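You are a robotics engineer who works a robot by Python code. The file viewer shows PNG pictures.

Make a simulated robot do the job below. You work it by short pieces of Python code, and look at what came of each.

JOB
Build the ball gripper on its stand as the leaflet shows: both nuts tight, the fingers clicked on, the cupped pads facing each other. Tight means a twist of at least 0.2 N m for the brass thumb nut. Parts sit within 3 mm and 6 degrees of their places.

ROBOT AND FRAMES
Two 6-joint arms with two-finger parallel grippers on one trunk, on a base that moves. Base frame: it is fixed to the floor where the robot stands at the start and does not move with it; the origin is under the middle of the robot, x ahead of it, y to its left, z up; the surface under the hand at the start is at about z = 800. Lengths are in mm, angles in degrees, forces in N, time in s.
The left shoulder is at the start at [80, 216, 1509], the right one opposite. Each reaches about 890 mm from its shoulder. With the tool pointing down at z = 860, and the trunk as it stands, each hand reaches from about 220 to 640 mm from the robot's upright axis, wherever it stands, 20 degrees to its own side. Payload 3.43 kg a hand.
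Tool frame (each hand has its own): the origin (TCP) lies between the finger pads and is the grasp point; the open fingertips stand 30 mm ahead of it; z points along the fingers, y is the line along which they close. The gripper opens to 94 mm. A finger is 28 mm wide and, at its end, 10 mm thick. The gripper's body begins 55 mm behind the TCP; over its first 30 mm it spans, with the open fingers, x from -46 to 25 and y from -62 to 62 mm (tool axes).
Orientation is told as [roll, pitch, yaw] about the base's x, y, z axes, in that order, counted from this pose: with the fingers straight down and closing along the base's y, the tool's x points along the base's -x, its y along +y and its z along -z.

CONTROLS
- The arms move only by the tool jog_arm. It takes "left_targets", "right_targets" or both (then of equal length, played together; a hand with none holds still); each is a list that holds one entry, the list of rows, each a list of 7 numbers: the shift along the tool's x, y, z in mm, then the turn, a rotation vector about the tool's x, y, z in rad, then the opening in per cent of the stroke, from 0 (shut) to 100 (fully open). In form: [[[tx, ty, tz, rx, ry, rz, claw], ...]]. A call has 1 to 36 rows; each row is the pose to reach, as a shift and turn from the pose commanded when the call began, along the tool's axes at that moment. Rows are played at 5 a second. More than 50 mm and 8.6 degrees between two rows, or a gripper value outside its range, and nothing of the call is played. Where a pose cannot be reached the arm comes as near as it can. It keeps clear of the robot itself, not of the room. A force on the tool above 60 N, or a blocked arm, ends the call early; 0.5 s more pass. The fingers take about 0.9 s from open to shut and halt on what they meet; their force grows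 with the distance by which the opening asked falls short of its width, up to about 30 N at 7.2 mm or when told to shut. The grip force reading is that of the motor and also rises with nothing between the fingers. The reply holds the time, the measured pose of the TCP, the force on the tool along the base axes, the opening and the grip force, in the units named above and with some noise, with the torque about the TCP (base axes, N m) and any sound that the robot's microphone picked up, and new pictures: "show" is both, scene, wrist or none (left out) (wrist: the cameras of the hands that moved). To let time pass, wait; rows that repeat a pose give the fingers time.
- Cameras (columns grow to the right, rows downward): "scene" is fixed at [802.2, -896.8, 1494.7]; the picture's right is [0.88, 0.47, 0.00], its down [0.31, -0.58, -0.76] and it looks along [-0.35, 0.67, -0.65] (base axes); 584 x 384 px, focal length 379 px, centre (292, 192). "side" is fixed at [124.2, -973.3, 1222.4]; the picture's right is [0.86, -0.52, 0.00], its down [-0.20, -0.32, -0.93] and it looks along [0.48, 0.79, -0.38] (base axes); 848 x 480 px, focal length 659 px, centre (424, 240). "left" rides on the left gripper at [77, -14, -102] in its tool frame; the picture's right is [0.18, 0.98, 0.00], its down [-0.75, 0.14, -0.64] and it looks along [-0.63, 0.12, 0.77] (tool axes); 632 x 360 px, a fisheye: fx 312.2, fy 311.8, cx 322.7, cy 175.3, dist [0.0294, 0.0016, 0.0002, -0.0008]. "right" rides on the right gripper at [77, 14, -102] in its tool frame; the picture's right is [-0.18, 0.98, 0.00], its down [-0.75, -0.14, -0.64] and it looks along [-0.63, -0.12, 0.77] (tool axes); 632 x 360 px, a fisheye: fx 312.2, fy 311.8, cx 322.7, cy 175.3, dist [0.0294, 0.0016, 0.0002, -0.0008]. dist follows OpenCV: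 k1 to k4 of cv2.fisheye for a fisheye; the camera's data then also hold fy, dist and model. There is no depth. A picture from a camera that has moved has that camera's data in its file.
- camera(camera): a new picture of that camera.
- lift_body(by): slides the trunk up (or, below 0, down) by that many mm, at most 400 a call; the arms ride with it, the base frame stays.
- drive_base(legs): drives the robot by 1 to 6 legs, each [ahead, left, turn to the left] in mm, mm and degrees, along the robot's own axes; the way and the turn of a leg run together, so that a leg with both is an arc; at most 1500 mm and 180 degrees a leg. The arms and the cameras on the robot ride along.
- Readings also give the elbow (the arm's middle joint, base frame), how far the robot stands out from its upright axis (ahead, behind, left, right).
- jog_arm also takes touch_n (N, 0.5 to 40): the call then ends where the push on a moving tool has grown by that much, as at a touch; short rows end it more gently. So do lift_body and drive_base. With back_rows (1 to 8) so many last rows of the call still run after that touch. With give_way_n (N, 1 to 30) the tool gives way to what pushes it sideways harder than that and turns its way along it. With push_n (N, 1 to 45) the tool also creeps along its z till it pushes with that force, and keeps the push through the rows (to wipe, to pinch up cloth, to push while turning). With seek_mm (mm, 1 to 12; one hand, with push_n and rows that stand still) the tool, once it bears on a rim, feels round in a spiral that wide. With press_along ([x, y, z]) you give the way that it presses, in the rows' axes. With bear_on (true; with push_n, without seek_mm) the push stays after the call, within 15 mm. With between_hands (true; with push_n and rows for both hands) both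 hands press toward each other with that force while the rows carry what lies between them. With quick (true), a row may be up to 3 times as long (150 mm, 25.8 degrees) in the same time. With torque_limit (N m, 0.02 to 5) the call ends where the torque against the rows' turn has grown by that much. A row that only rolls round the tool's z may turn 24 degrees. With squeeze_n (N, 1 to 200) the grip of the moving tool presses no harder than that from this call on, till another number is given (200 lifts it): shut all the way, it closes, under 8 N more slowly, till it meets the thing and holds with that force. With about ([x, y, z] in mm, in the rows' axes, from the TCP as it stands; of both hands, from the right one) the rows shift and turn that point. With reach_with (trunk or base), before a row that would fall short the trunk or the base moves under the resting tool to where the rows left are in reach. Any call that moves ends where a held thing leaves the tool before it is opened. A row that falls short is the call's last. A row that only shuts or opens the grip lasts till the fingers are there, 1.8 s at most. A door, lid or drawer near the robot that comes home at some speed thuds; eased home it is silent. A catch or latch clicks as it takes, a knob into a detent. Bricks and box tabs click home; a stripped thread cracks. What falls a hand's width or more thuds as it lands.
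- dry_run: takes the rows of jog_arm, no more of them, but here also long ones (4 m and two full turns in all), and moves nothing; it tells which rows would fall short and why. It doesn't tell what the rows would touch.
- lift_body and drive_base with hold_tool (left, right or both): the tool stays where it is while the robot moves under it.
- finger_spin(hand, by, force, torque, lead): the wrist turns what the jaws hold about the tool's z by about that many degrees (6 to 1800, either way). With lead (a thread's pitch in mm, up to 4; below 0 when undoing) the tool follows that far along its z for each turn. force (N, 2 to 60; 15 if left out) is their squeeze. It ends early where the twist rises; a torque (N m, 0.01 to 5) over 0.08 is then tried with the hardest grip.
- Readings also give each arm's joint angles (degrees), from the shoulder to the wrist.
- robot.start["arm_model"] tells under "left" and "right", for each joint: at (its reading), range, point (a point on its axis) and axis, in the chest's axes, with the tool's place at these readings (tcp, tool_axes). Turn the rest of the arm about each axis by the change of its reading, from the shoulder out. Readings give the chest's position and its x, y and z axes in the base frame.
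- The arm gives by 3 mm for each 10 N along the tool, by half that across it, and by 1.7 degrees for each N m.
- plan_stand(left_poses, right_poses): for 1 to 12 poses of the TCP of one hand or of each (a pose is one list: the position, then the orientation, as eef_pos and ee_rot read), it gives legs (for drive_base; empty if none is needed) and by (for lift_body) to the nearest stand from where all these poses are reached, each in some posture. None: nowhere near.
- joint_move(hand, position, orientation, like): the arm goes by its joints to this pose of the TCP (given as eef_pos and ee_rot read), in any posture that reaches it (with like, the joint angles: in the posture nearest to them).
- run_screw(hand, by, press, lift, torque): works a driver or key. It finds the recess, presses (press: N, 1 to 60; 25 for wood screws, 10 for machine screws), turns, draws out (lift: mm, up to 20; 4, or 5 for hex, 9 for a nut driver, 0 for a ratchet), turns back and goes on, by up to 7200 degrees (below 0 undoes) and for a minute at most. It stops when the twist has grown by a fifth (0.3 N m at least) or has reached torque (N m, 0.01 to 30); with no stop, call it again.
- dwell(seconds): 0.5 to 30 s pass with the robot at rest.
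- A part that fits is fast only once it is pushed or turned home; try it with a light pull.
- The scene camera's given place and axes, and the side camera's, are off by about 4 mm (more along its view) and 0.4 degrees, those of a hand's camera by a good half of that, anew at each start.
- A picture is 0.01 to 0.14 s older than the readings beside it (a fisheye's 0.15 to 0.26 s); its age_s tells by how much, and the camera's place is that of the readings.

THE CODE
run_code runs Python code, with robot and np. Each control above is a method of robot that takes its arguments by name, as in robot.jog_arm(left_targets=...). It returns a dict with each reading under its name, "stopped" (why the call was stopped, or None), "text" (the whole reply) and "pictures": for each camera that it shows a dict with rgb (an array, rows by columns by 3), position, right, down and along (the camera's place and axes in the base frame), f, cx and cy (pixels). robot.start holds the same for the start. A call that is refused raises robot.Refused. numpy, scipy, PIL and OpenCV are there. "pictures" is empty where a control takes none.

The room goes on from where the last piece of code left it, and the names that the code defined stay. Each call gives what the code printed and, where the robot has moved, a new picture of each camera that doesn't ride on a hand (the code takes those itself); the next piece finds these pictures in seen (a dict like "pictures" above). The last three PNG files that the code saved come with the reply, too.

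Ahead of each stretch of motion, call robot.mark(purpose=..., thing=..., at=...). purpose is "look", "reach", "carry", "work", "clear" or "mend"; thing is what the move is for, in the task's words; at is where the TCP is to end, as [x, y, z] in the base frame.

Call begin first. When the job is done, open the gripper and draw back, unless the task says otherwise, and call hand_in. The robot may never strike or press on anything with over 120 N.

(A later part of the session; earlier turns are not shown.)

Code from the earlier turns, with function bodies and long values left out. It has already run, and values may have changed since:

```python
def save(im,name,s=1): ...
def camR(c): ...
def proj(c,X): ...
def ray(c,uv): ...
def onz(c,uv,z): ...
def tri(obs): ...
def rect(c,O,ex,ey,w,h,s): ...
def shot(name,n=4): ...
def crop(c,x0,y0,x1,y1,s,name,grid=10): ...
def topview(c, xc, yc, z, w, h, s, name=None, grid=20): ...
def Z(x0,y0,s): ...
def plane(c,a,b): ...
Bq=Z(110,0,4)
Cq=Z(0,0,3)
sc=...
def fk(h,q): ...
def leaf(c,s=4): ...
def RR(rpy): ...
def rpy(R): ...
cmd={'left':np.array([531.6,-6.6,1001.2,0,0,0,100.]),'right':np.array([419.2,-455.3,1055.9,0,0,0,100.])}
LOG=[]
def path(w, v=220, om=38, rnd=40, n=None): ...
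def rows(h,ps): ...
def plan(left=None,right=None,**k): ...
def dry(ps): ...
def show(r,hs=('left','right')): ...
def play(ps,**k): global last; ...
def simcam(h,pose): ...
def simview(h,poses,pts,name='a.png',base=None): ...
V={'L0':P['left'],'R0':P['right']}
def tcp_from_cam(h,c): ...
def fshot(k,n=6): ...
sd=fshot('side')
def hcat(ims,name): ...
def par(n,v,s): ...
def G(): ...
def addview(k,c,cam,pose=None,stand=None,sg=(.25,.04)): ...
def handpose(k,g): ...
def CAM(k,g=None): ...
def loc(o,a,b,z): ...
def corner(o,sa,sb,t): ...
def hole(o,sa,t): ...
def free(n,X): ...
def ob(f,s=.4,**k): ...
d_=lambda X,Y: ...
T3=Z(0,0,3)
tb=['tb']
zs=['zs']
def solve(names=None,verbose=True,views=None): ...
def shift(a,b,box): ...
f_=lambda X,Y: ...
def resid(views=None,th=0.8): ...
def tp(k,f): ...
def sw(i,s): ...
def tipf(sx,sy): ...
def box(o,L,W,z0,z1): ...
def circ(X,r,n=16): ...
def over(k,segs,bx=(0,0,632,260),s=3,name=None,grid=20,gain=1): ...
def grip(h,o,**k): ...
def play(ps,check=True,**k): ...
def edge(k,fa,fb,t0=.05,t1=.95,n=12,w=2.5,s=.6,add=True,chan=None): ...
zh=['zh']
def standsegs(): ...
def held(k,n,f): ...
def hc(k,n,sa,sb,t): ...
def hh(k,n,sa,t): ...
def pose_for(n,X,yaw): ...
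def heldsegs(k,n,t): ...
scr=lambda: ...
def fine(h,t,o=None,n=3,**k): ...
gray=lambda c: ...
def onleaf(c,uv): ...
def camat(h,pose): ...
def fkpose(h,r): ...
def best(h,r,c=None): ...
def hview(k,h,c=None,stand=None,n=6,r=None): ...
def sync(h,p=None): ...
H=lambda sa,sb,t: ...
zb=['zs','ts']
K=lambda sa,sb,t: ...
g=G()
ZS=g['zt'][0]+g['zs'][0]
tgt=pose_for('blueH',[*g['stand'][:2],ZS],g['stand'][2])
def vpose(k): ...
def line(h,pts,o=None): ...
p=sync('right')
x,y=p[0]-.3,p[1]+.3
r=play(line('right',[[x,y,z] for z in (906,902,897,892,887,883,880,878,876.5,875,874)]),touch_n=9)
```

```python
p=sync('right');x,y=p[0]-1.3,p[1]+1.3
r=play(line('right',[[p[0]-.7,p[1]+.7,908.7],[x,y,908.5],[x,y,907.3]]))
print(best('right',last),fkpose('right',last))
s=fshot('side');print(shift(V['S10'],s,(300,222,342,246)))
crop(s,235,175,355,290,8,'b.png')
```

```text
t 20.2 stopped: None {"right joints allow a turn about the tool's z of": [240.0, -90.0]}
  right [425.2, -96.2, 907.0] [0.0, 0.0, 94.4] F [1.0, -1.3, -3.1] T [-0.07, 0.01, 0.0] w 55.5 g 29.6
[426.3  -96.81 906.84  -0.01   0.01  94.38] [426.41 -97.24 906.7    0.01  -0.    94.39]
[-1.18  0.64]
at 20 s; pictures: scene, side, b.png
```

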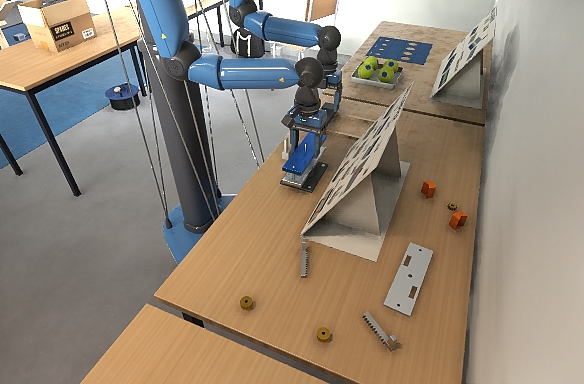

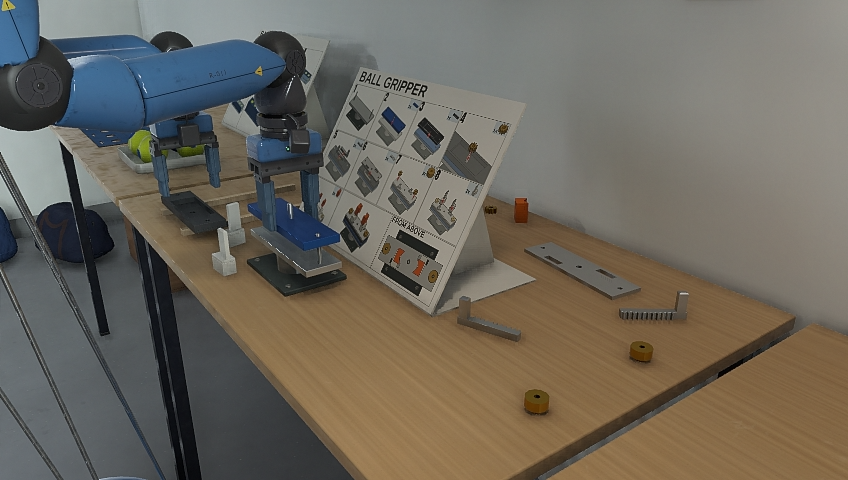

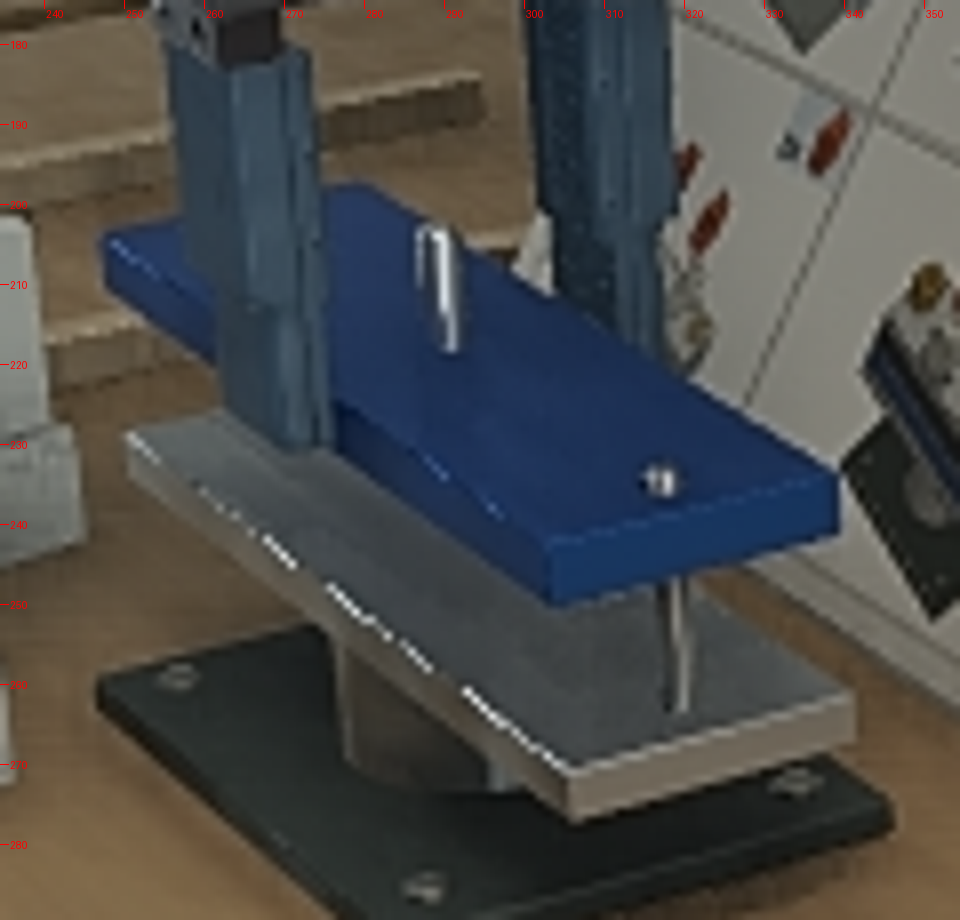

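```python
p=sync('right');x,y=p[:2]
r=play(line('right',[[x,y,z] for z in (905.5,903,899,894,889,885,882,880,878.5,877,875.5,874.5)]),touch_n=7)
hview('R10','right');print(fkpose('right',last));addview('S10',fshot('side'),'side')
over('S10',standsegs()+heldsegs('R10','blueH',tb),(235,175,355,290),8,name='b.png')
```

```text
t 22.0 stopped: stopped in row 6 (right hand): the force on the tool changed by as much as was asked; the commanded pose now lies on the row's line, as far along as the tool got {"right joints allow a turn about the tool's z of": [240.0, -90.0], 'stopped in row 6 (right hand)': "the force on the tool changed by as much as was asked; the commanded pose now lies on the row's line, as far along as the tool got"}
  right [425.9, -95.8, 890.1] [0.0, 0.0, 94.4] F [1.6, -2.2, -3.1] T [-0.09, -0.02, 0.02] w 55.5 g 30.1
R10 [426.43 -96.09 890.41   0.02  -0.01  94.46] cmd [425.9 -95.8 890.1   0.    0.   94.4   0. ]
[426.59 -96.53 890.61   0.02  -0.02  94.51]
at 22 s; pictures: scene, side, b.png
```

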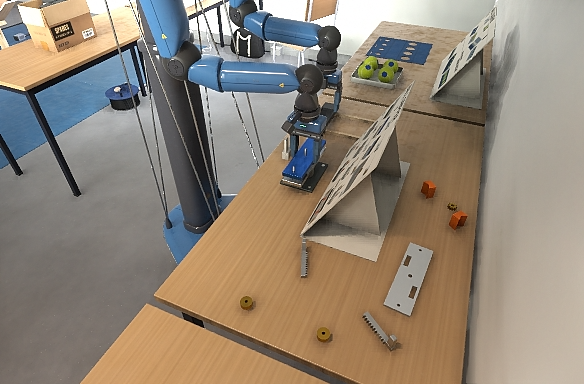

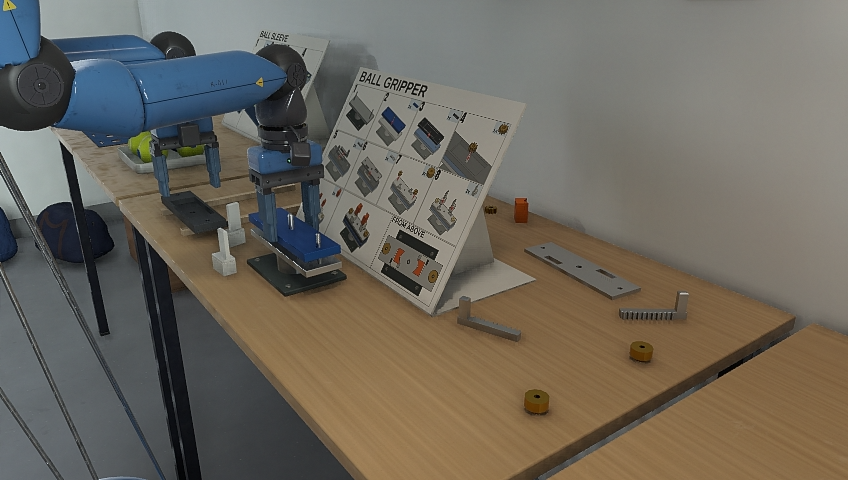

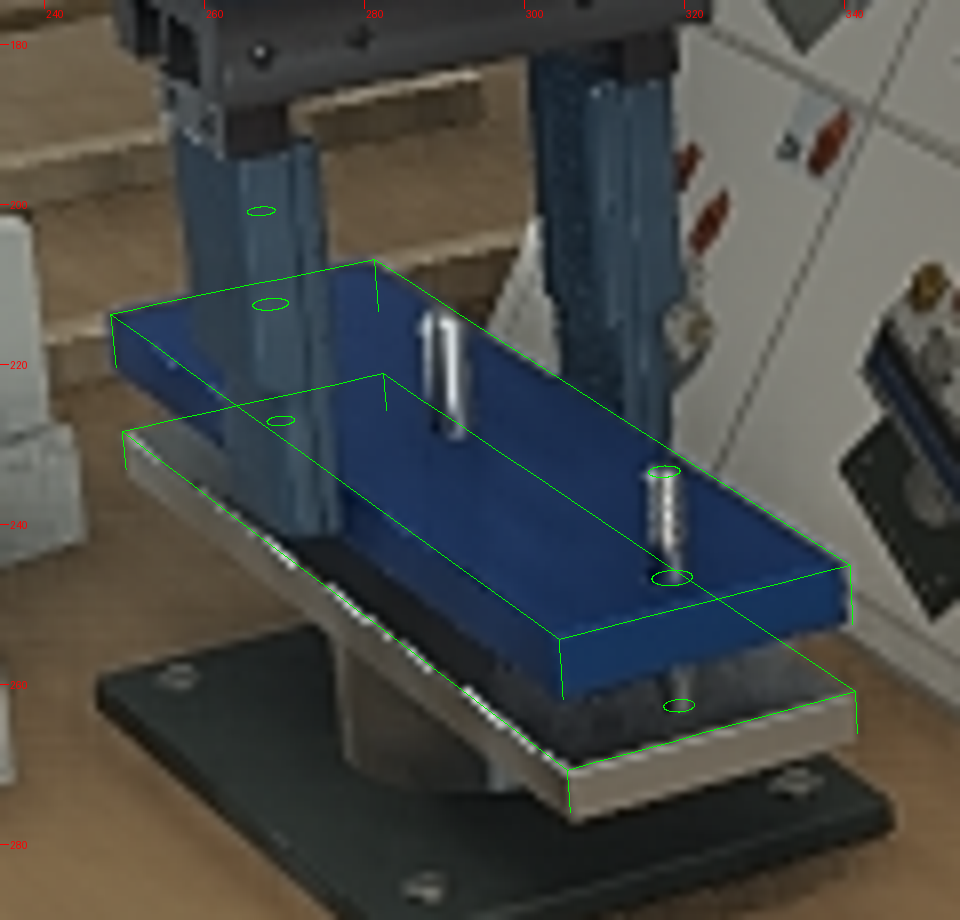

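```python
p=sync('right');x,y=p[0]+.65,p[1]-.85
r=play(line('right',[[x,y,z] for z in (889.5,887.5,885,882.5,880,878.5,877,876,875,874.5)]),touch_n=8)
hview('R10','right');print(fkpose('right',last));addview('S10',fshot('side'),'side')
over('S10',standsegs()+heldsegs('R10','blueH',tb),(235,175,355,290),8,name='b.png')
```

```text
t 24.8 stopped: stopped in row 10 (right hand): the force on the tool changed by as much as was asked; the commanded pose now lies on the row's line, as far along as the tool got {"right joints allow a turn about the tool's z of": [240.0, -90.0], 'stopped in row 10 (right hand)': "the force on the tool changed by as much as was asked; the commanded pose now lies on the row's line, as far along as the tool got"}
  right [427.4, -95.9, 878.4] [0.0, 0.0, 94.4] F [-0.4, -0.3, -3.3] T [0.0, 0.01, -0.04] w 55.5 g 30.1
R10 [427.48 -96.32 878.12  -0.03  -0.02  94.38] cmd [427.4 -95.9 878.4   0.    0.   94.4   0. ]
[427.48 -96.84 878.08  -0.11  -0.02  94.4 ]
at 25 s; pictures: scene, side, b.png
```

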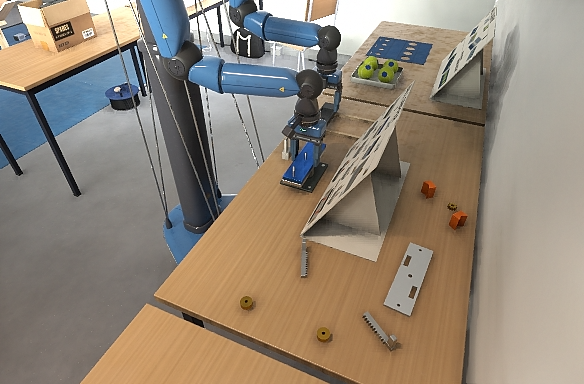

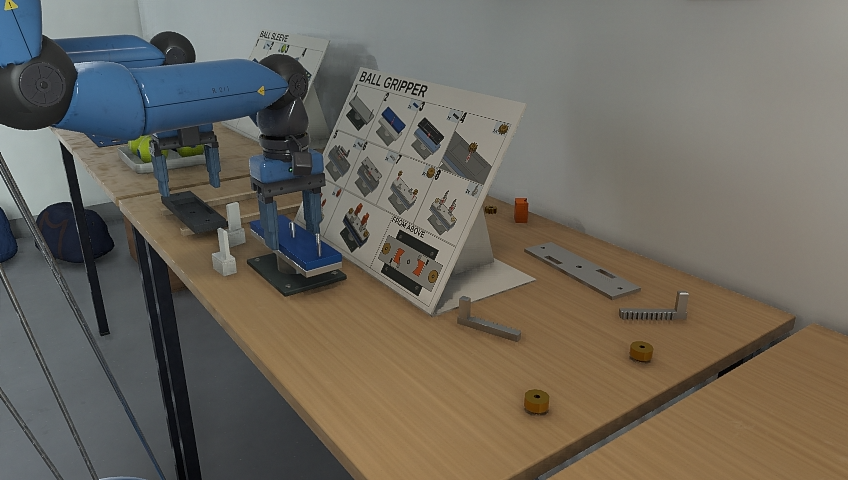

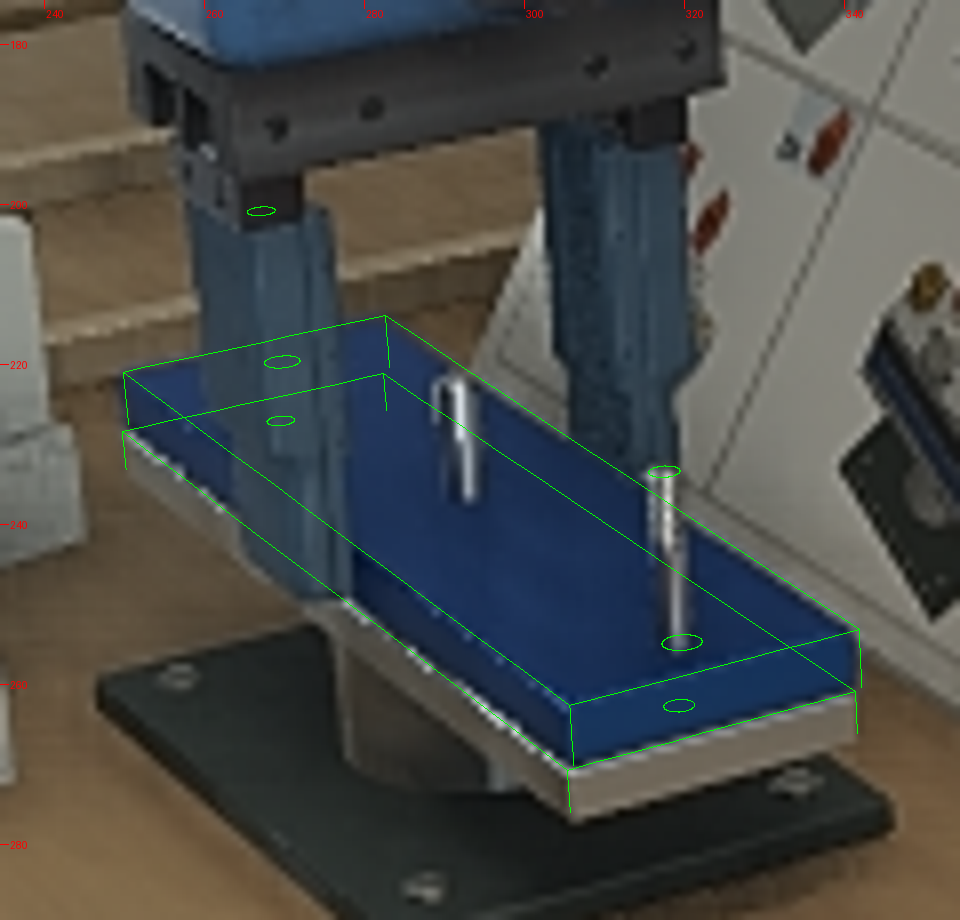

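```python
cS,cC,cL,cR=CAM('S0'),CAM('C0'),CAM('L3'),CAM('R7')
PL={}
for i in sc: PL['C'+i]=plane(cC,*sc[i])
PL['CB1']=plane(cC,Bq(0,60),Bq(222,865));PL['CB2']=plane(cC,Bq(160,380),Bq(227,860))
for j in sd: PL['S'+j]=plane(cS,*sd[j])
PL['R_1']=plane(cR,T3(1620,268),T3(1895,440));PL['R_2']=plane(cR,T3(1620,272),T3(1895,547));PL['R_3']=plane(cR,T3(1458,320),T3(1895,619));PL['R_4']=plane(cR,T3(1451,379),T3(1830,778))
PL['L_1']=plane(cL,T3(626,108),T3(0,476));PL['L_2']=plane(cL,T3(624,157),T3(72,775));PL['L_3']=plane(cL,T3(525,420),T3(135,775));PL['L_4']=plane(cL,T3(400,600),T3(262,775));PL['L_5']=plane(cL,T3(165,0),T3(0,78))
import itertools
def fitline(keys):
    N=np.array([PL[k][0] for k in keys]);d=np.array([PL[k][1] for k in keys]);out=[];e=[]
    for z in (350,780,1100):
        s=np.linalg.lstsq(N[:,:2],d-N[:,2]*z,rcond=None)[0];out.append(s.round());e.append(np.abs(N[:,:2]@s+N[:,2]*z-d).max())
    return max(e),out
res_=[]
for ks in itertools.combinations(PL,3):
    if len({k[0] for k in ks})==3:
        e,o=fitline(ks)
        if e<4 and np.abs(o).max()<350: res_.append((round(e,1),ks,o))
for x in sorted(res_,key=lambda a:a[0]): print(x)
print('column foot',onz(cC,Bq(350,905),300),'back anchor',onz(cC,Bq(235,905),290))
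```

```text
Traceback (most recent call last):
  File "code32", line 6, in <module>
    for j in sd: PL['S'+j]=plane(cS,*sd[j])
                           ~~~~~^^^^^^^^^^^
TypeError: plane() takes 3 positional arguments but 4 were given
at 25 s; pictures: none, as the robot has not moved
```

```python
sdl={'a':(Cq(0,445),Cq(495,1435)),'b':(Cq(0,490),Cq(495,1435)),'c':(Cq(0,785),Cq(293,1437)),'d':(Cq(0,1157),Cq(190,1437))}
for j in sdl: PL['S'+j]=plane(cS,*sdl[j])
PL['R_1']=plane(cR,T3(1620,268),T3(1895,440));PL['R_2']=plane(cR,T3(1620,272),T3(1895,547));PL['R_3']=plane(cR,T3(1458,320),T3(1895,619));PL['R_4']=plane(cR,T3(1451,379),T3(1830,778))
PL['L_1']=plane(cL,T3(626,108),T3(0,476));PL['L_2']=plane(cL,T3(624,157),T3(72,775));PL['L_3']=plane(cL,T3(525,420),T3(135,775));PL['L_4']=plane(cL,T3(400,600),T3(262,775));PL['L_5']=plane(cL,T3(165,0),T3(0,78))
import itertools
def fitline(keys):
    N=np.array([PL[k][0] for k in keys]);d=np.array([PL[k][1] for k in keys]);out=[];e=[]
    for z in (350,780,1100):
        s=np.linalg.lstsq(N[:,:2],d-N[:,2]*z,rcond=None)[0];out.append(s.round());e.append(np.abs(N[:,:2]@s+N[:,2]*z-d).max())
    return max(e),out
res_=[]
for ks in itertools.combinations(PL,3):
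    if len({k[0] for k in ks})==3:
        e,o=fitline(ks)
        if e<4 and np.abs(o).max()<350: res_.append((round(e,1),ks,o))
for x in sorted(res_,key=lambda a:a[0]): print(x)
print('column foot',onz(cC,Bq(350,905),300),'back anchor',onz(cC,Bq(235,905),290))
```

```text
(np.float64(1.6), ('CL1', 'Sc', 'L_5'), [array([ 98., 235.]), array([ 44., 201.]), array([  3., 176.])])
(np.float64(1.8), ('Sb', 'R_4', 'L_1'), [array([209., 110.]), array([117., 112.]), array([ 48., 115.])])
(np.float64(2.5), ('CL1', 'R_4', 'L_1'), [array([205., 109.]), array([116., 113.]), array([ 50., 116.])])
(np.float64(2.6), ('CL2', 'R_3', 'L_2'), [array([203., 104.]), array([130.,  42.]), array([75., -4.])])
(np.float64(2.7), ('CL1', 'Sa', 'R_4'), [array([211., 103.]), array([125., 104.]), array([ 61., 104.])])
(np.float64(2.7), ('CL1', 'Sb', 'R_4'), [array([211., 104.]), array([119., 110.]), array([ 50., 114.])])
(np.float64(3.4), ('CL1', 'Sb', 'L_1'), [array([208., 108.]), array([117., 113.]), array([ 50., 117.])])
(np.float64(3.8), ('CL2', 'Sa', 'R_3'), [array([212.,  97.]), array([131.,  41.]), array([71., -1.])])
(np.float64(3.9), ('CL1', 'Sa', 'L_1'), [array([208., 108.]), array([121., 113.]), array([ 56., 117.])])
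column foot [-93.03 -69.39 300.  ] back anchor [-211.13 -122.37  290.  ]
at 25 s; pictures: none, as the robot has not moved
```

```python
Kh=lambda sa,sb,t:corner('hous0',sa,sb,t)
edge('L3',Kh(-1,1,zh),Kh(1,1,zh),.02,.6,12);edge('L3',Kh(-1,-1,zh),Kh(1,-1,zh),.02,.6,12);edge('L3',Kh(-1,1,zh),Kh(-1,-1,zh),.1,.9,6)
solve(['hous0','zh','vL3'],verbose=['hous0','zh','vL3'])
g=G();ho=g['hous0']
sync('right');sync('left')
robot.mark(purpose='clear',thing='blue base plate',at=[445,-295,955])
grip('right',78,check=False)
p=cmd['right']
robot.mark(purpose='reach',thing='black housing',at=[ho[0],ho[1],844])
r=play(plan(right=[[p[0],p[1],955,0,0,94.4,78],[445,-295,955,0,0,25,78]],left=[[ho[0],ho[1],868,0,0,ho[2]-180,76],[ho[0],ho[1],844,0,0,ho[2]-180,76]],rnd=35))
hview('R11','right');hview('L11','left');addview('S11',fshot('side'),'side')
g=G()
over('L11',box(ho,97.5,27.85,812,g['zt'][0]+g['zh'][0])+circ(loc(ho,0,0,815),4.5),name='a.png',gain=1.5)
over('R11',standsegs()+box(g['stand'],97.5,27.85,845,856)+circ(loc(g['stand'],0,0,879.6),3),(380,20,632,260),5,name='b.png')
crop(V['S11'],150,150,260,250,8,'c.png')
```

```text
L3 edge [-0.4  0.   0.2  0.  -0.2  0.7 -0.3 -0.3 -0.4 -0.2  0.3  0. ] 11
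L3 edge [-0.2  1.   0.8  0.7  0.7  0.1 -0.4 -0.6 -0.6  0.9 -0.5  1.1] 5
L3 edge [ 0.4  0.2  0.2 -0.1  0.7  0.8] 6
hous0 [347.18 207.36  94.47] +- [0.26 0.36 0.13]
zh [25.37] +- [0.35]
vL3 [-0.07 -0.05 -0.22  0.    0.   -0.  ] +- [0.26 0.33 0.33 0.04 0.04 0.04]
{'C0': 0.25, 'C1': 0.17, 'L0': 0.4, 'L1': 0.43, 'L2': 0.23, 'L3': 0.38, 'R0': 0.19, 'R1': 0.36, 'R2': 0.31, 'R3': 0.3, 'R4': 0.23, 'R6': 0.43, 'S0': 0.42, 'S1': 0.25, 'S6': 0.31, 'S8': 0.09}
t 25.5 stopped: None {'left_mean force': [-0.12, -0.03, -0.03], 'right_mean force': [-0.54, -0.02, -0.29], "right joints allow a turn about the tool's z of": [240.0, -90.0]}
  right [427.8, -95.9, 878.1] [0.0, 0.0, 94.4] F [0.6, 0.5, -0.5] T [-0.03, 0.03, -0.04] w 73.7 g 0.1
t 28.8 stopped: None {"left joints allow a turn about the tool's z of": [80.0, -250.0], "right joints allow a turn about the tool's z of": [210.0, -130.0]}
  left [348.5, 207.8, 844.3] [0.0, -0.1, -85.3] F [0.1, -0.1, 1.0] T [-0.01, -0.01, -0.02] w 73.1 g 0.1
  right [444.5, -294.7, 955.7] [-0.1, -0.2, 25.1] F [-0.3, -0.9, -0.4] T [-0.02, -0.03, -0.01] w 73.7 g 0.1
R11 [ 444.49 -295.48  956.2    -0.1    -0.28   25.07] cmd [ 445. -295.  955.    0.    0.   25.   78.]
L11 [348.34 207.23 845.06   0.02  -0.15 -85.33] cmd [347.18 207.36 844.     0.     0.   -85.53  76.  ]
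at 29 s; pictures: scene, side, a.png, b.png, c.png
```

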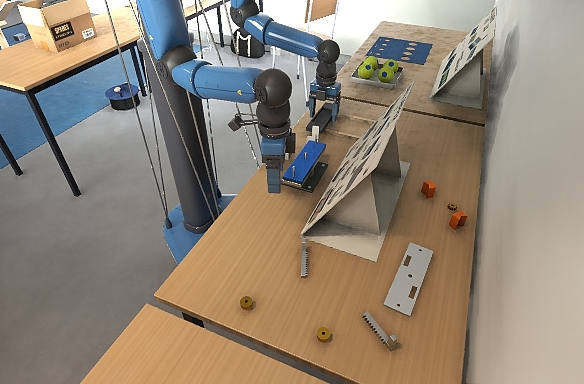

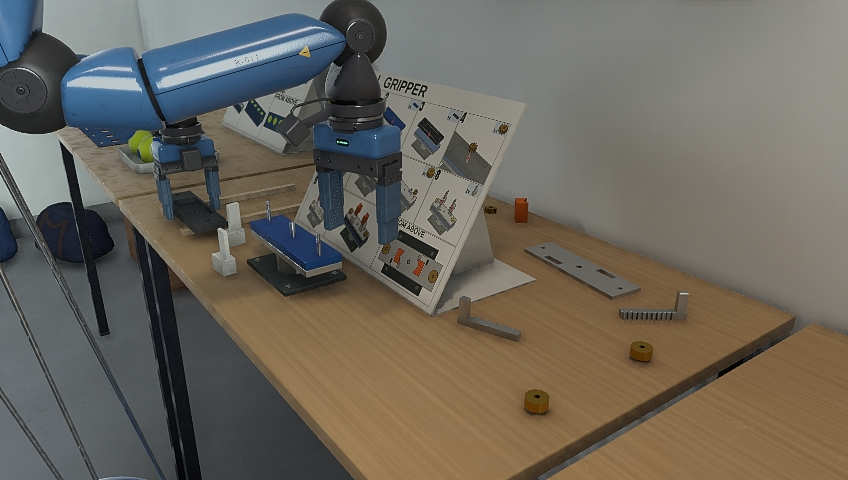

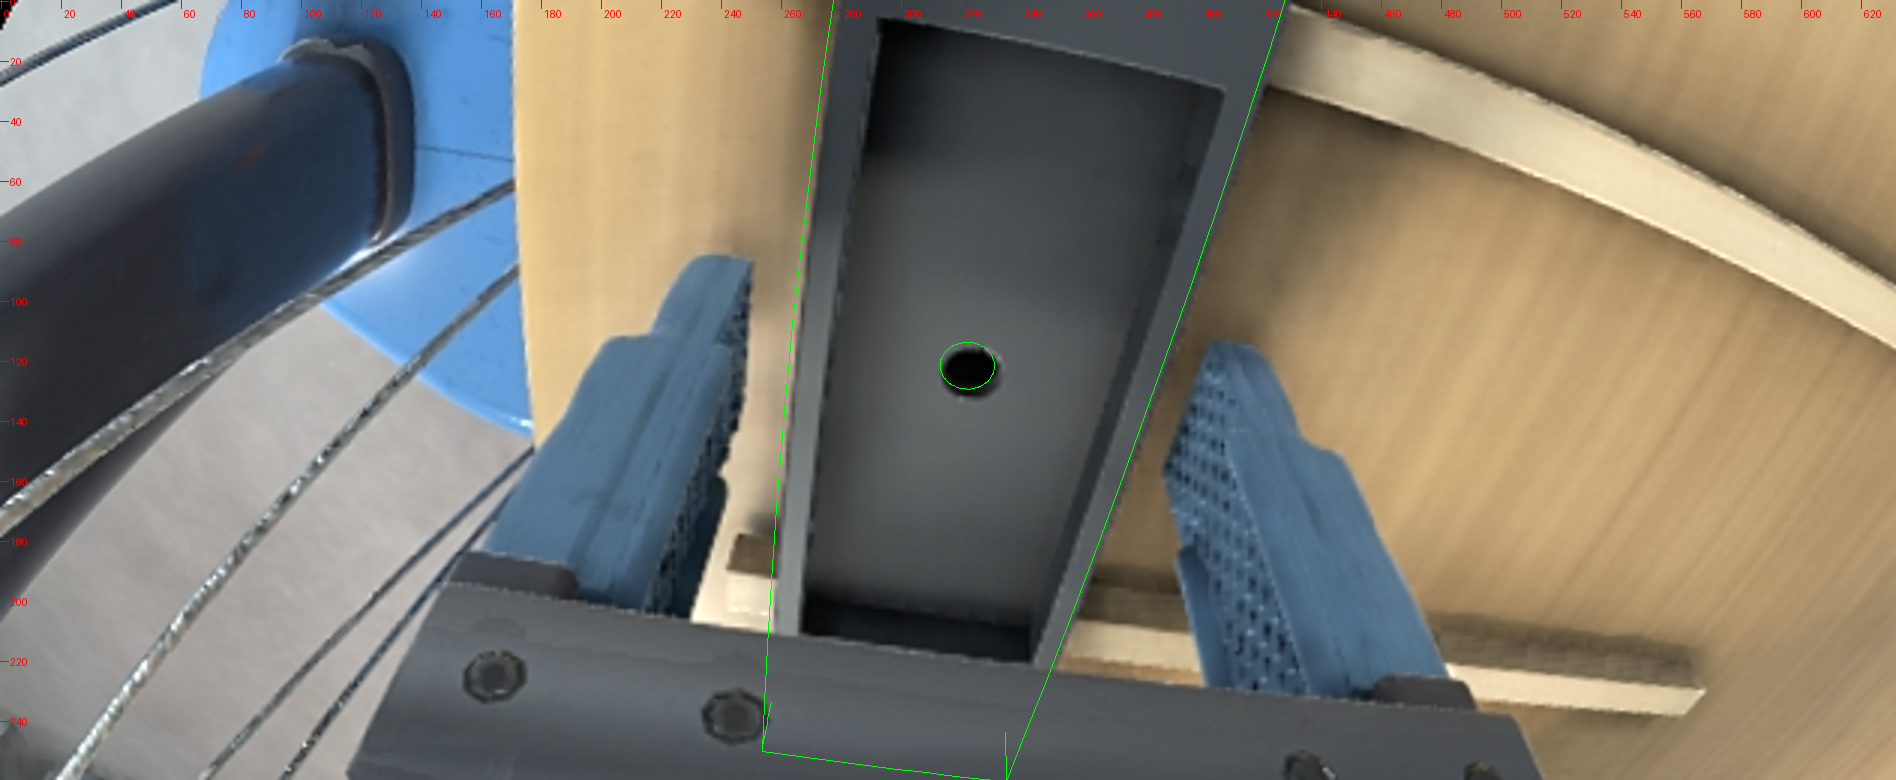

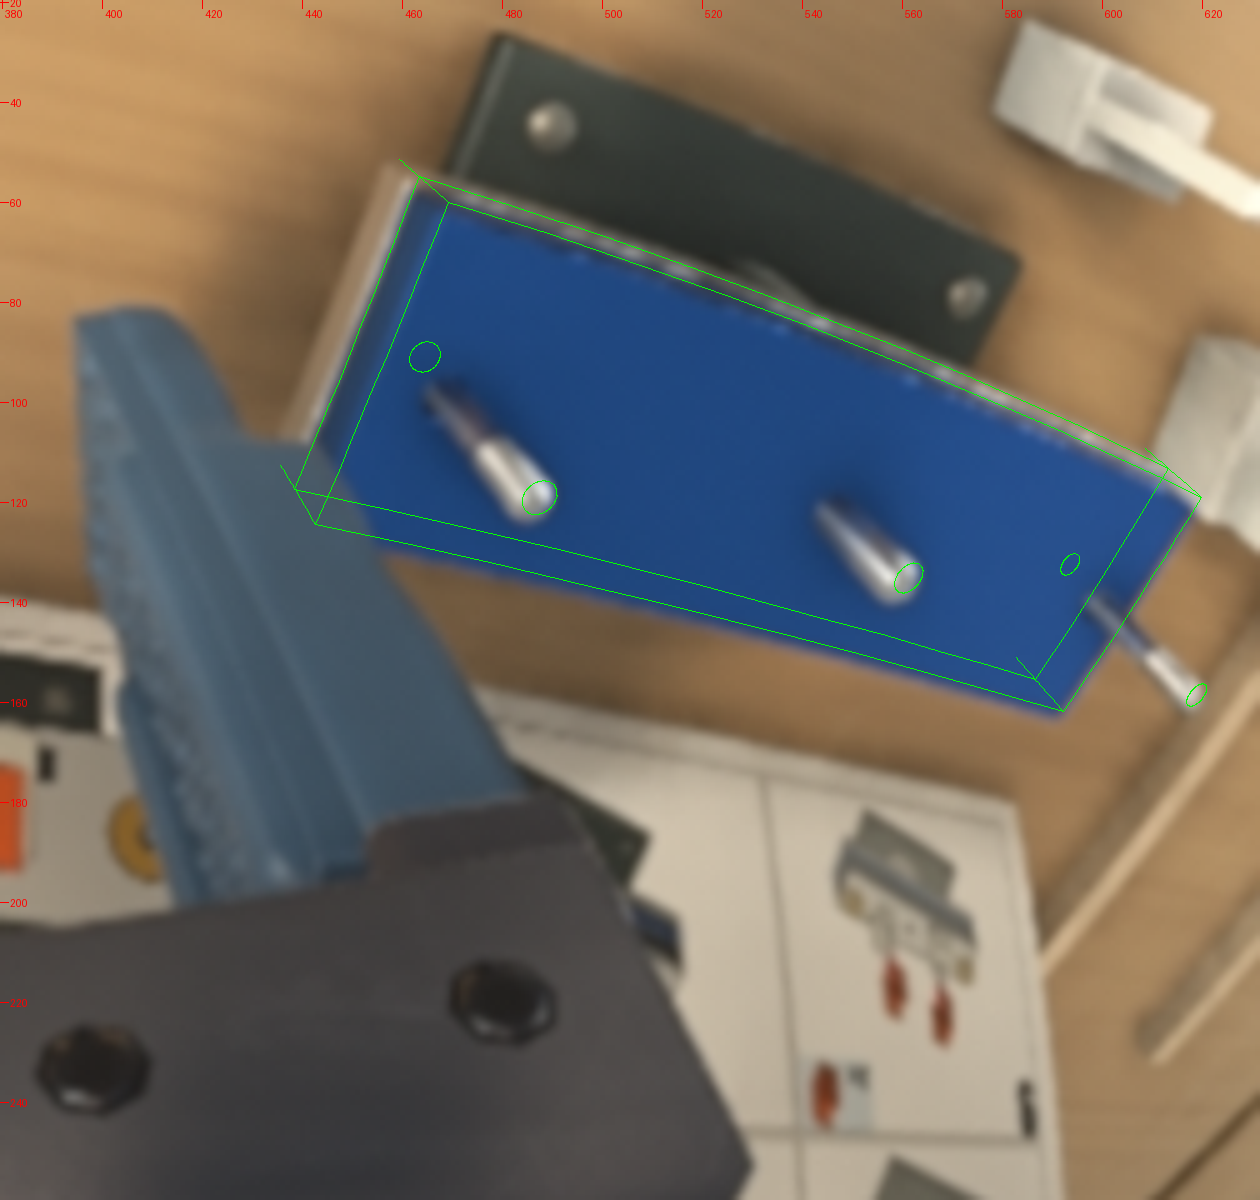

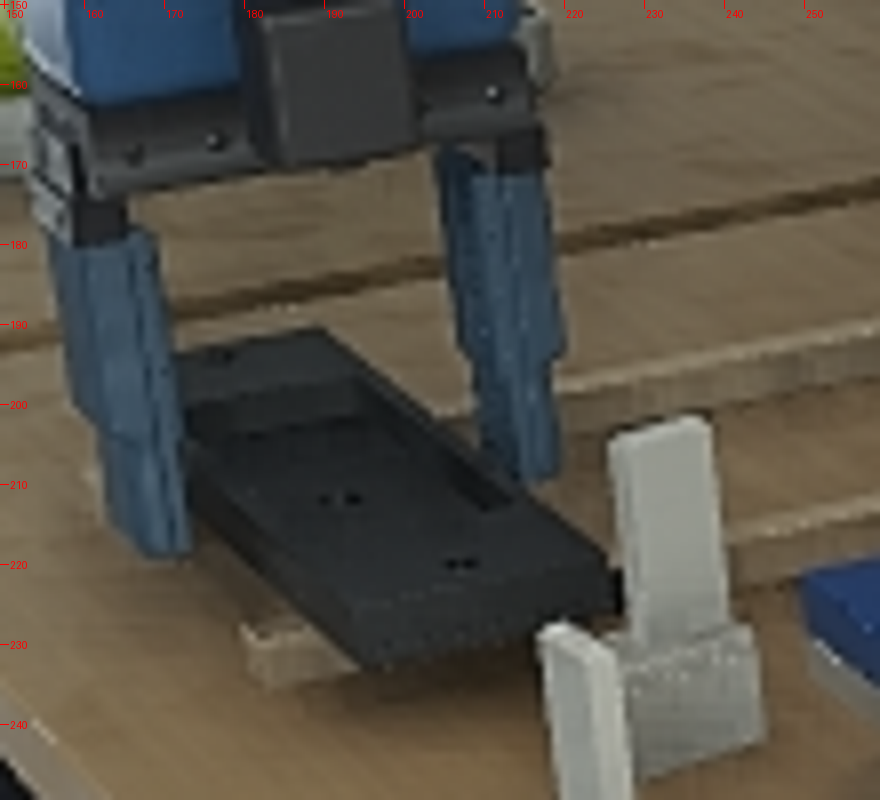

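```python
print(fkpose('right',last),last['right_joint angles'],fkpose('left',last))
r=grip('left',0,check=False)
print(fkpose('right',last),last['right_joint angles'],fkpose('left',last))
hview('R12','right');hview('L12','left')
print(shift(V['R11'],V['R12'],(470,30,620,170)))
g=G()
over('L12',box(ho,97.5,27.85,812,g['zt'][0]+g['zh'][0])+circ(loc(ho,0,0,816.5),4.5),(200,0,460,240),5,name='a.png',gain=1.8)
over('R12',standsegs()+box(g['stand'],97.5,27.85,845,856)+circ(loc(g['stand'],0,0,879.6),3),(380,20,632,260),5,name='b.png')
```

```text
[ 444.51 -295.82  956.22   -0.12   -0.3    25.02] [12.3, 2.8, 0.0, 100.5, 0.1, -103.0, -37.3] [348.4  206.78 845.31   0.08  -0.21 -85.38]
t 29.9 stopped: None {'left_mean force': [0.06, 0.04, 0.09], 'right_mean force': [-0.07, -0.11, 0.01], "left joints allow a turn about the tool's z of": [80.0, -250.0]}
  left [348.8, 207.8, 843.9] [-0.1, -0.1, -85.3] F [-0.1, -0.3, 0.3] T [0.1, 0.02, 0.01] w 55.7 g 30.1
[ 443.71 -295.62  955.56   -0.06   -0.22   25.12] [12.3, 2.7, 0.0, 100.5, 0.1, -103.0, -37.4] [347.53 206.8  844.22  -0.12  -0.19 -85.28]
R12 [ 443.87 -295.3   955.71   -0.08   -0.24   25.14] cmd [ 445. -295.  955.    0.    0.   25.   78.]
L12 [347.83 207.23 844.16  -0.1   -0.14 -85.28] cmd [347.18 207.36 844.     0.     0.   -85.53   0.  ]
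[ 0.02 -0.51]
at 30 s; pictures: scene, side, a.png, b.png
```

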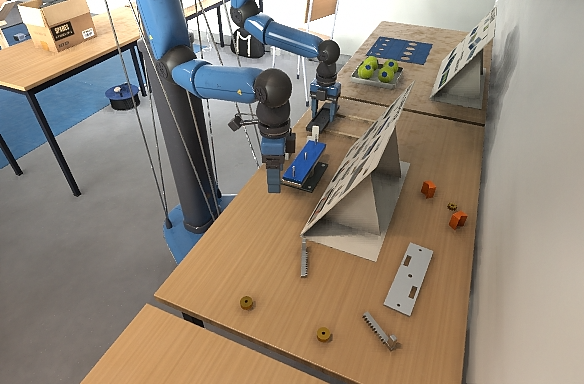

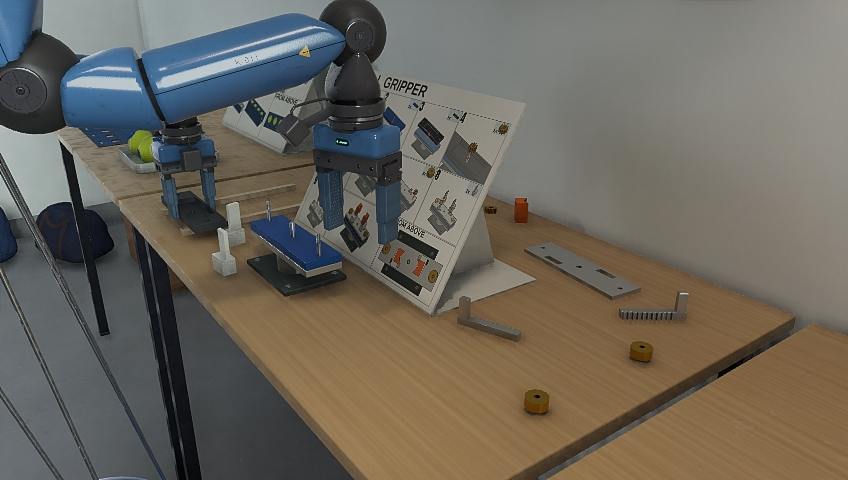

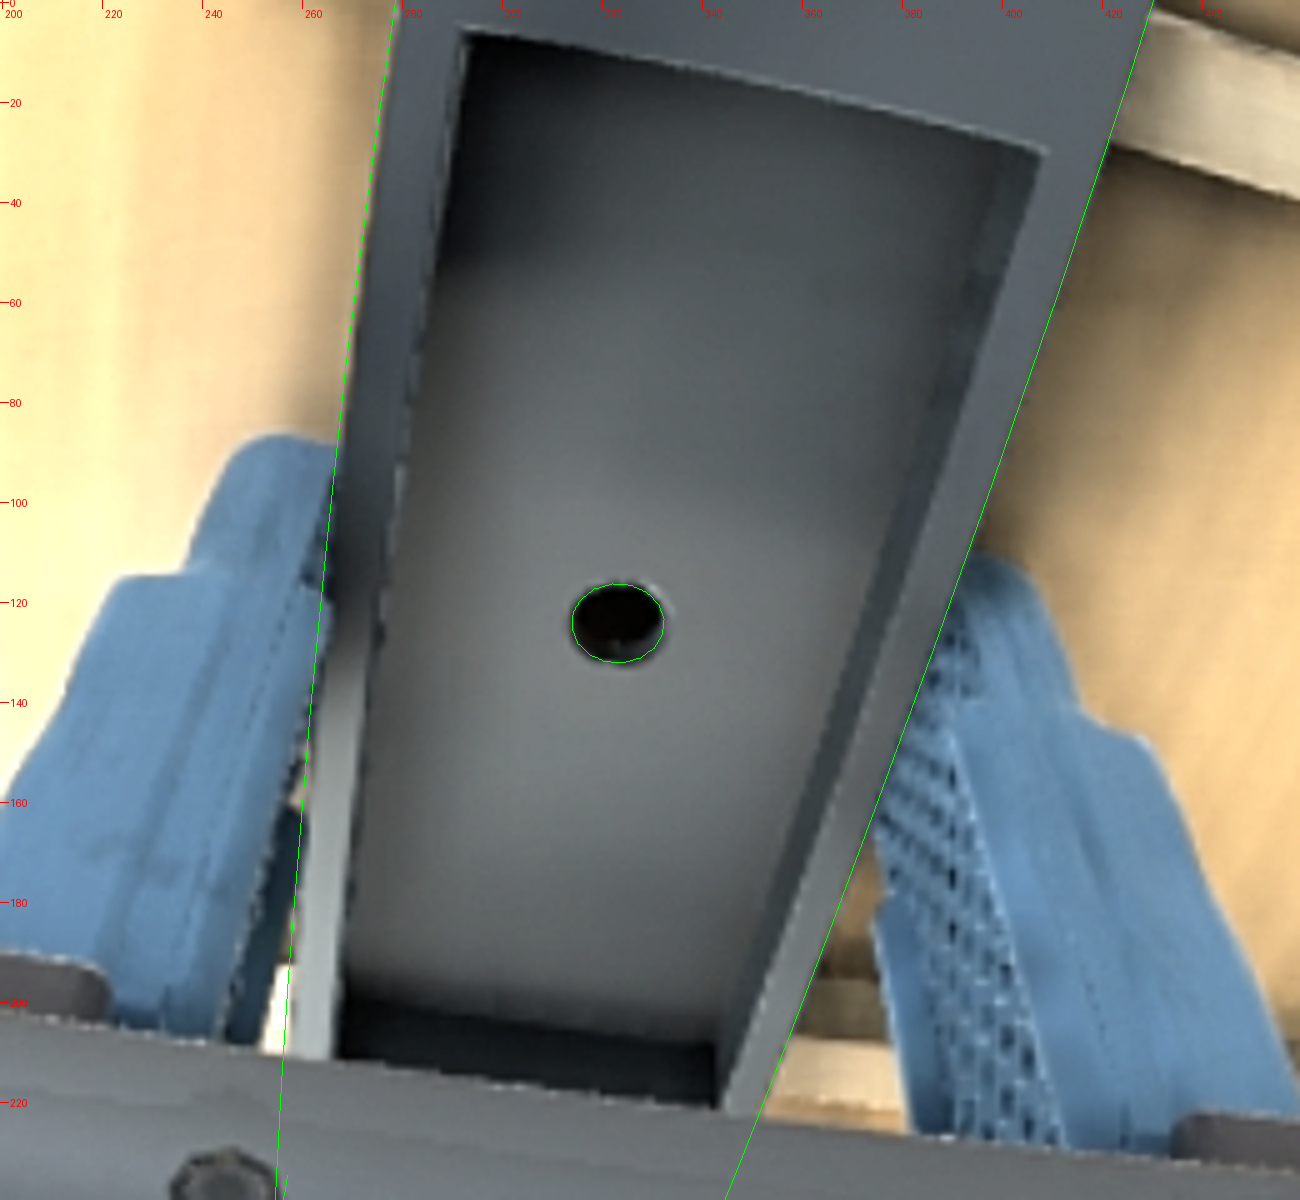

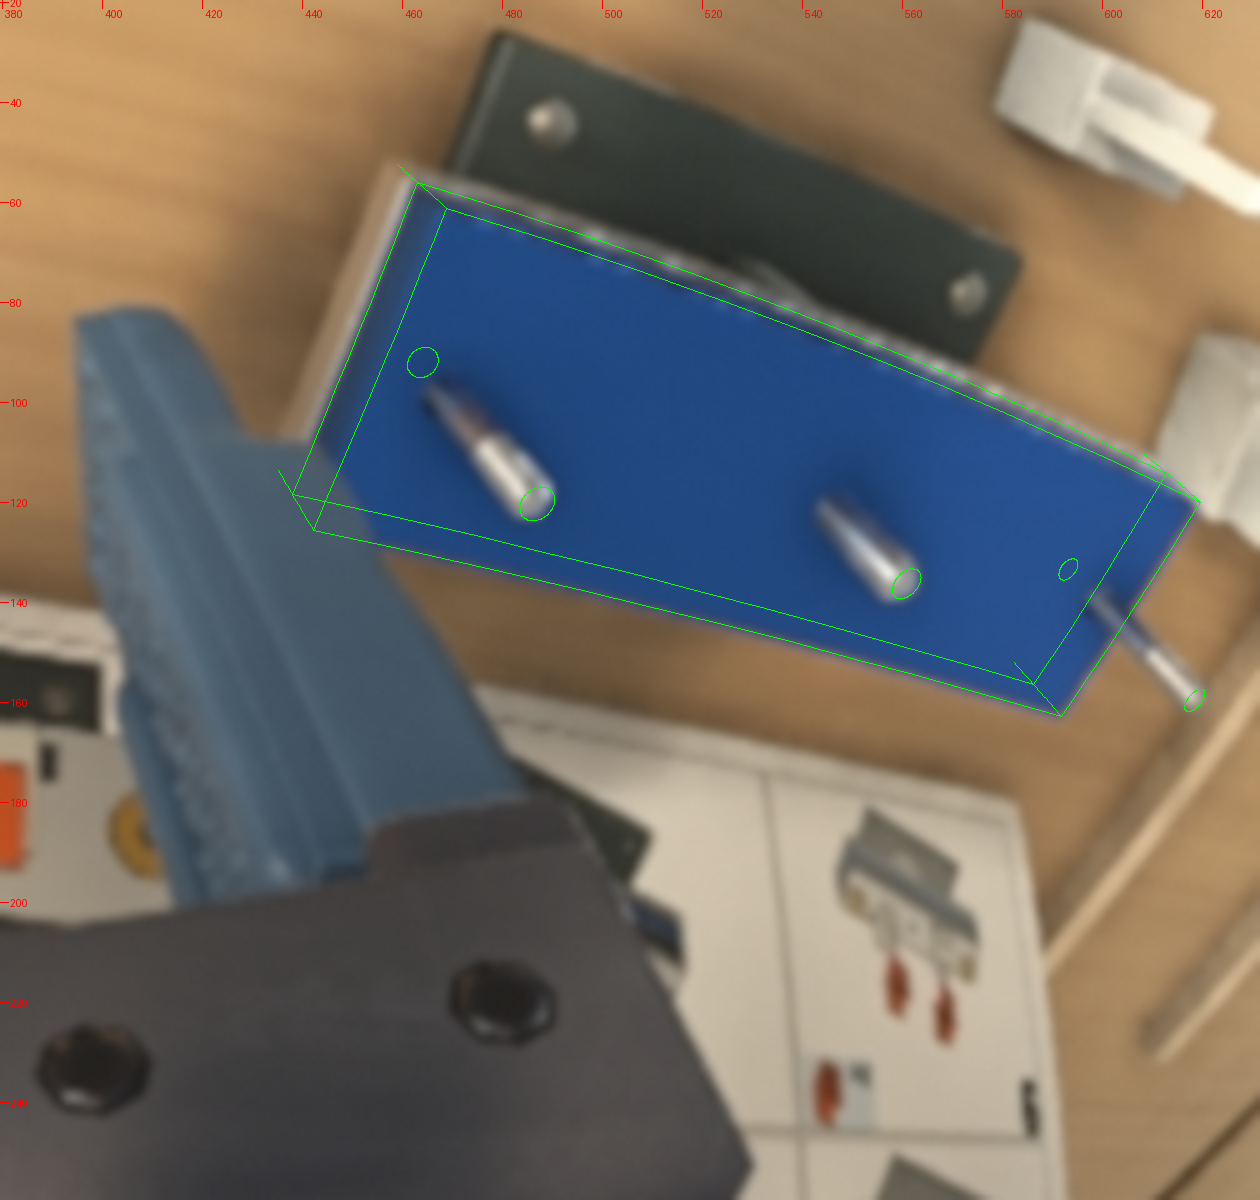

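```python
def slow_end(ps,h,end,n=4):
    # append an easing tail from the last row of ps to 'end'
    a=ps[h][-1];e=np.array(end,float);f=1-(1-np.arange(1,n+1)/n)**2
    for k in ps: ps[k]=np.vstack([ps[k],a+f[:,None]*(e-a) if k==h else np.repeat(ps[k][-1:],n,0)])
    return ps
def path(w,v=220,om=38,rnd=40,n=None,td=1.1):
    w=[np.array(a,float) for a in w]
    def cost(d): return np.maximum(np.maximum(np.linalg.norm(d[...,:3],axis=-1)/v,np.linalg.norm(d[...,3:6],axis=-1)/om),np.abs(d[...,6])/150)
    pts=[w[0]]
    for i in range(1,len(w)-1):
        a,b,c=w[i-1],w[i],w[i+1]; r=rnd[i-1] if hasattr(rnd,'__len__') else rnd
        fa=min(.5 if i>1 else .8,r/max(np.linalg.norm((b-a)[:3]),1e-6));fc=min(.5 if i<len(w)-2 else .8,r/max(np.linalg.norm((c-b)[:3]),1e-6))
        p0=b+(a-b)*fa;p2=b+(c-b)*fc
        for t in np.linspace(0,1,12): pts.append((1-t)**2*p0+2*t*(1-t)*b+t*t*p2)
    pts.append(w[-1]);pts=np.array(pts)
    s=np.r_[0,np.cumsum(cost(np.diff(pts,axis=0))+1e-9)]
    if n is None: n=max(3,int(np.ceil((s[-1]+0.3+td*.58)*5)))
    T=n/5; ta=min(0.6,T*.35);tb_=min(td,T*.65); t=np.linspace(0,T,n*20+1)
    vel=np.sin(np.pi/2*np.clip(t/ta,0,1))**2*np.sin(np.pi/2*np.clip((T-t)/tb_,0,1))**3
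    u=np.r_[0,np.cumsum((vel[1:]+vel[:-1])/2)];u=u[20::20]/u[-1]*s[-1]
    return np.stack([np.interp(u,s,pts[:,k]) for k in range(7)],1)
p=sync('left')
robot.mark(purpose='carry',thing='black housing',at=[426.9,-97.3,888])
r=play(plan(left=[[p[0],p[1],942,0,0,-85.3,0],[426.9,-97.3,945,0,0,-85.4,0],[426.9,-97.3,926,0,0,-85.4,0]],rnd=[30,25],v=170,td=1.4))
print(fkpose('left',last))
hview('R13','right');hview('L13','left');addview('S13',fshot('side'),'side');addview('C13',fshot('scene'),'scene')
par('housH',[0.1,0,-31.7,0,0,180],[1,1,1,.2,.4,.5]);par('th',13.7,1);th=['th']
print(shift(V['L12'],V['L13'],(305,105,345,145)))
over('L13',heldsegs('L13','housH',th),name='a.png',gain=1.5)
over('R13',standsegs()+box(g['stand'],97.5,27.85,845,856)+heldsegs('L13','housH',th),(420,20,632,240),6,name='b.png',gain=1.3)
over('S13',standsegs()+heldsegs('L13','housH',th),(235,175,355,290),8,name='c.png',gain=1.5)
```

```text
t 33.8 stopped: None {"left joints allow a turn about the tool's z of": [120.0, -210.0]}
  left [424.7, -96.7, 925.9] [0.1, 0.0, -85.3] F [0.8, 0.7, -0.9] T [0.01, -0.02, 0.02] w 55.7 g 29.8
[424.07 -97.75 926.23   0.13  -0.14 -85.4 ]
R13 [ 444.   -295.41  955.56   -0.07   -0.23   25.14] cmd [ 445. -295.  955.    0.    0.   25.   78.]
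L13 [424.42 -97.22 926.06   0.11  -0.06 -85.34] cmd [426.9 -97.3 926.    0.    0.  -85.4   0. ]
[0.27 2.15]
at 34 s; pictures: scene, side, a.png, b.png, c.png
```

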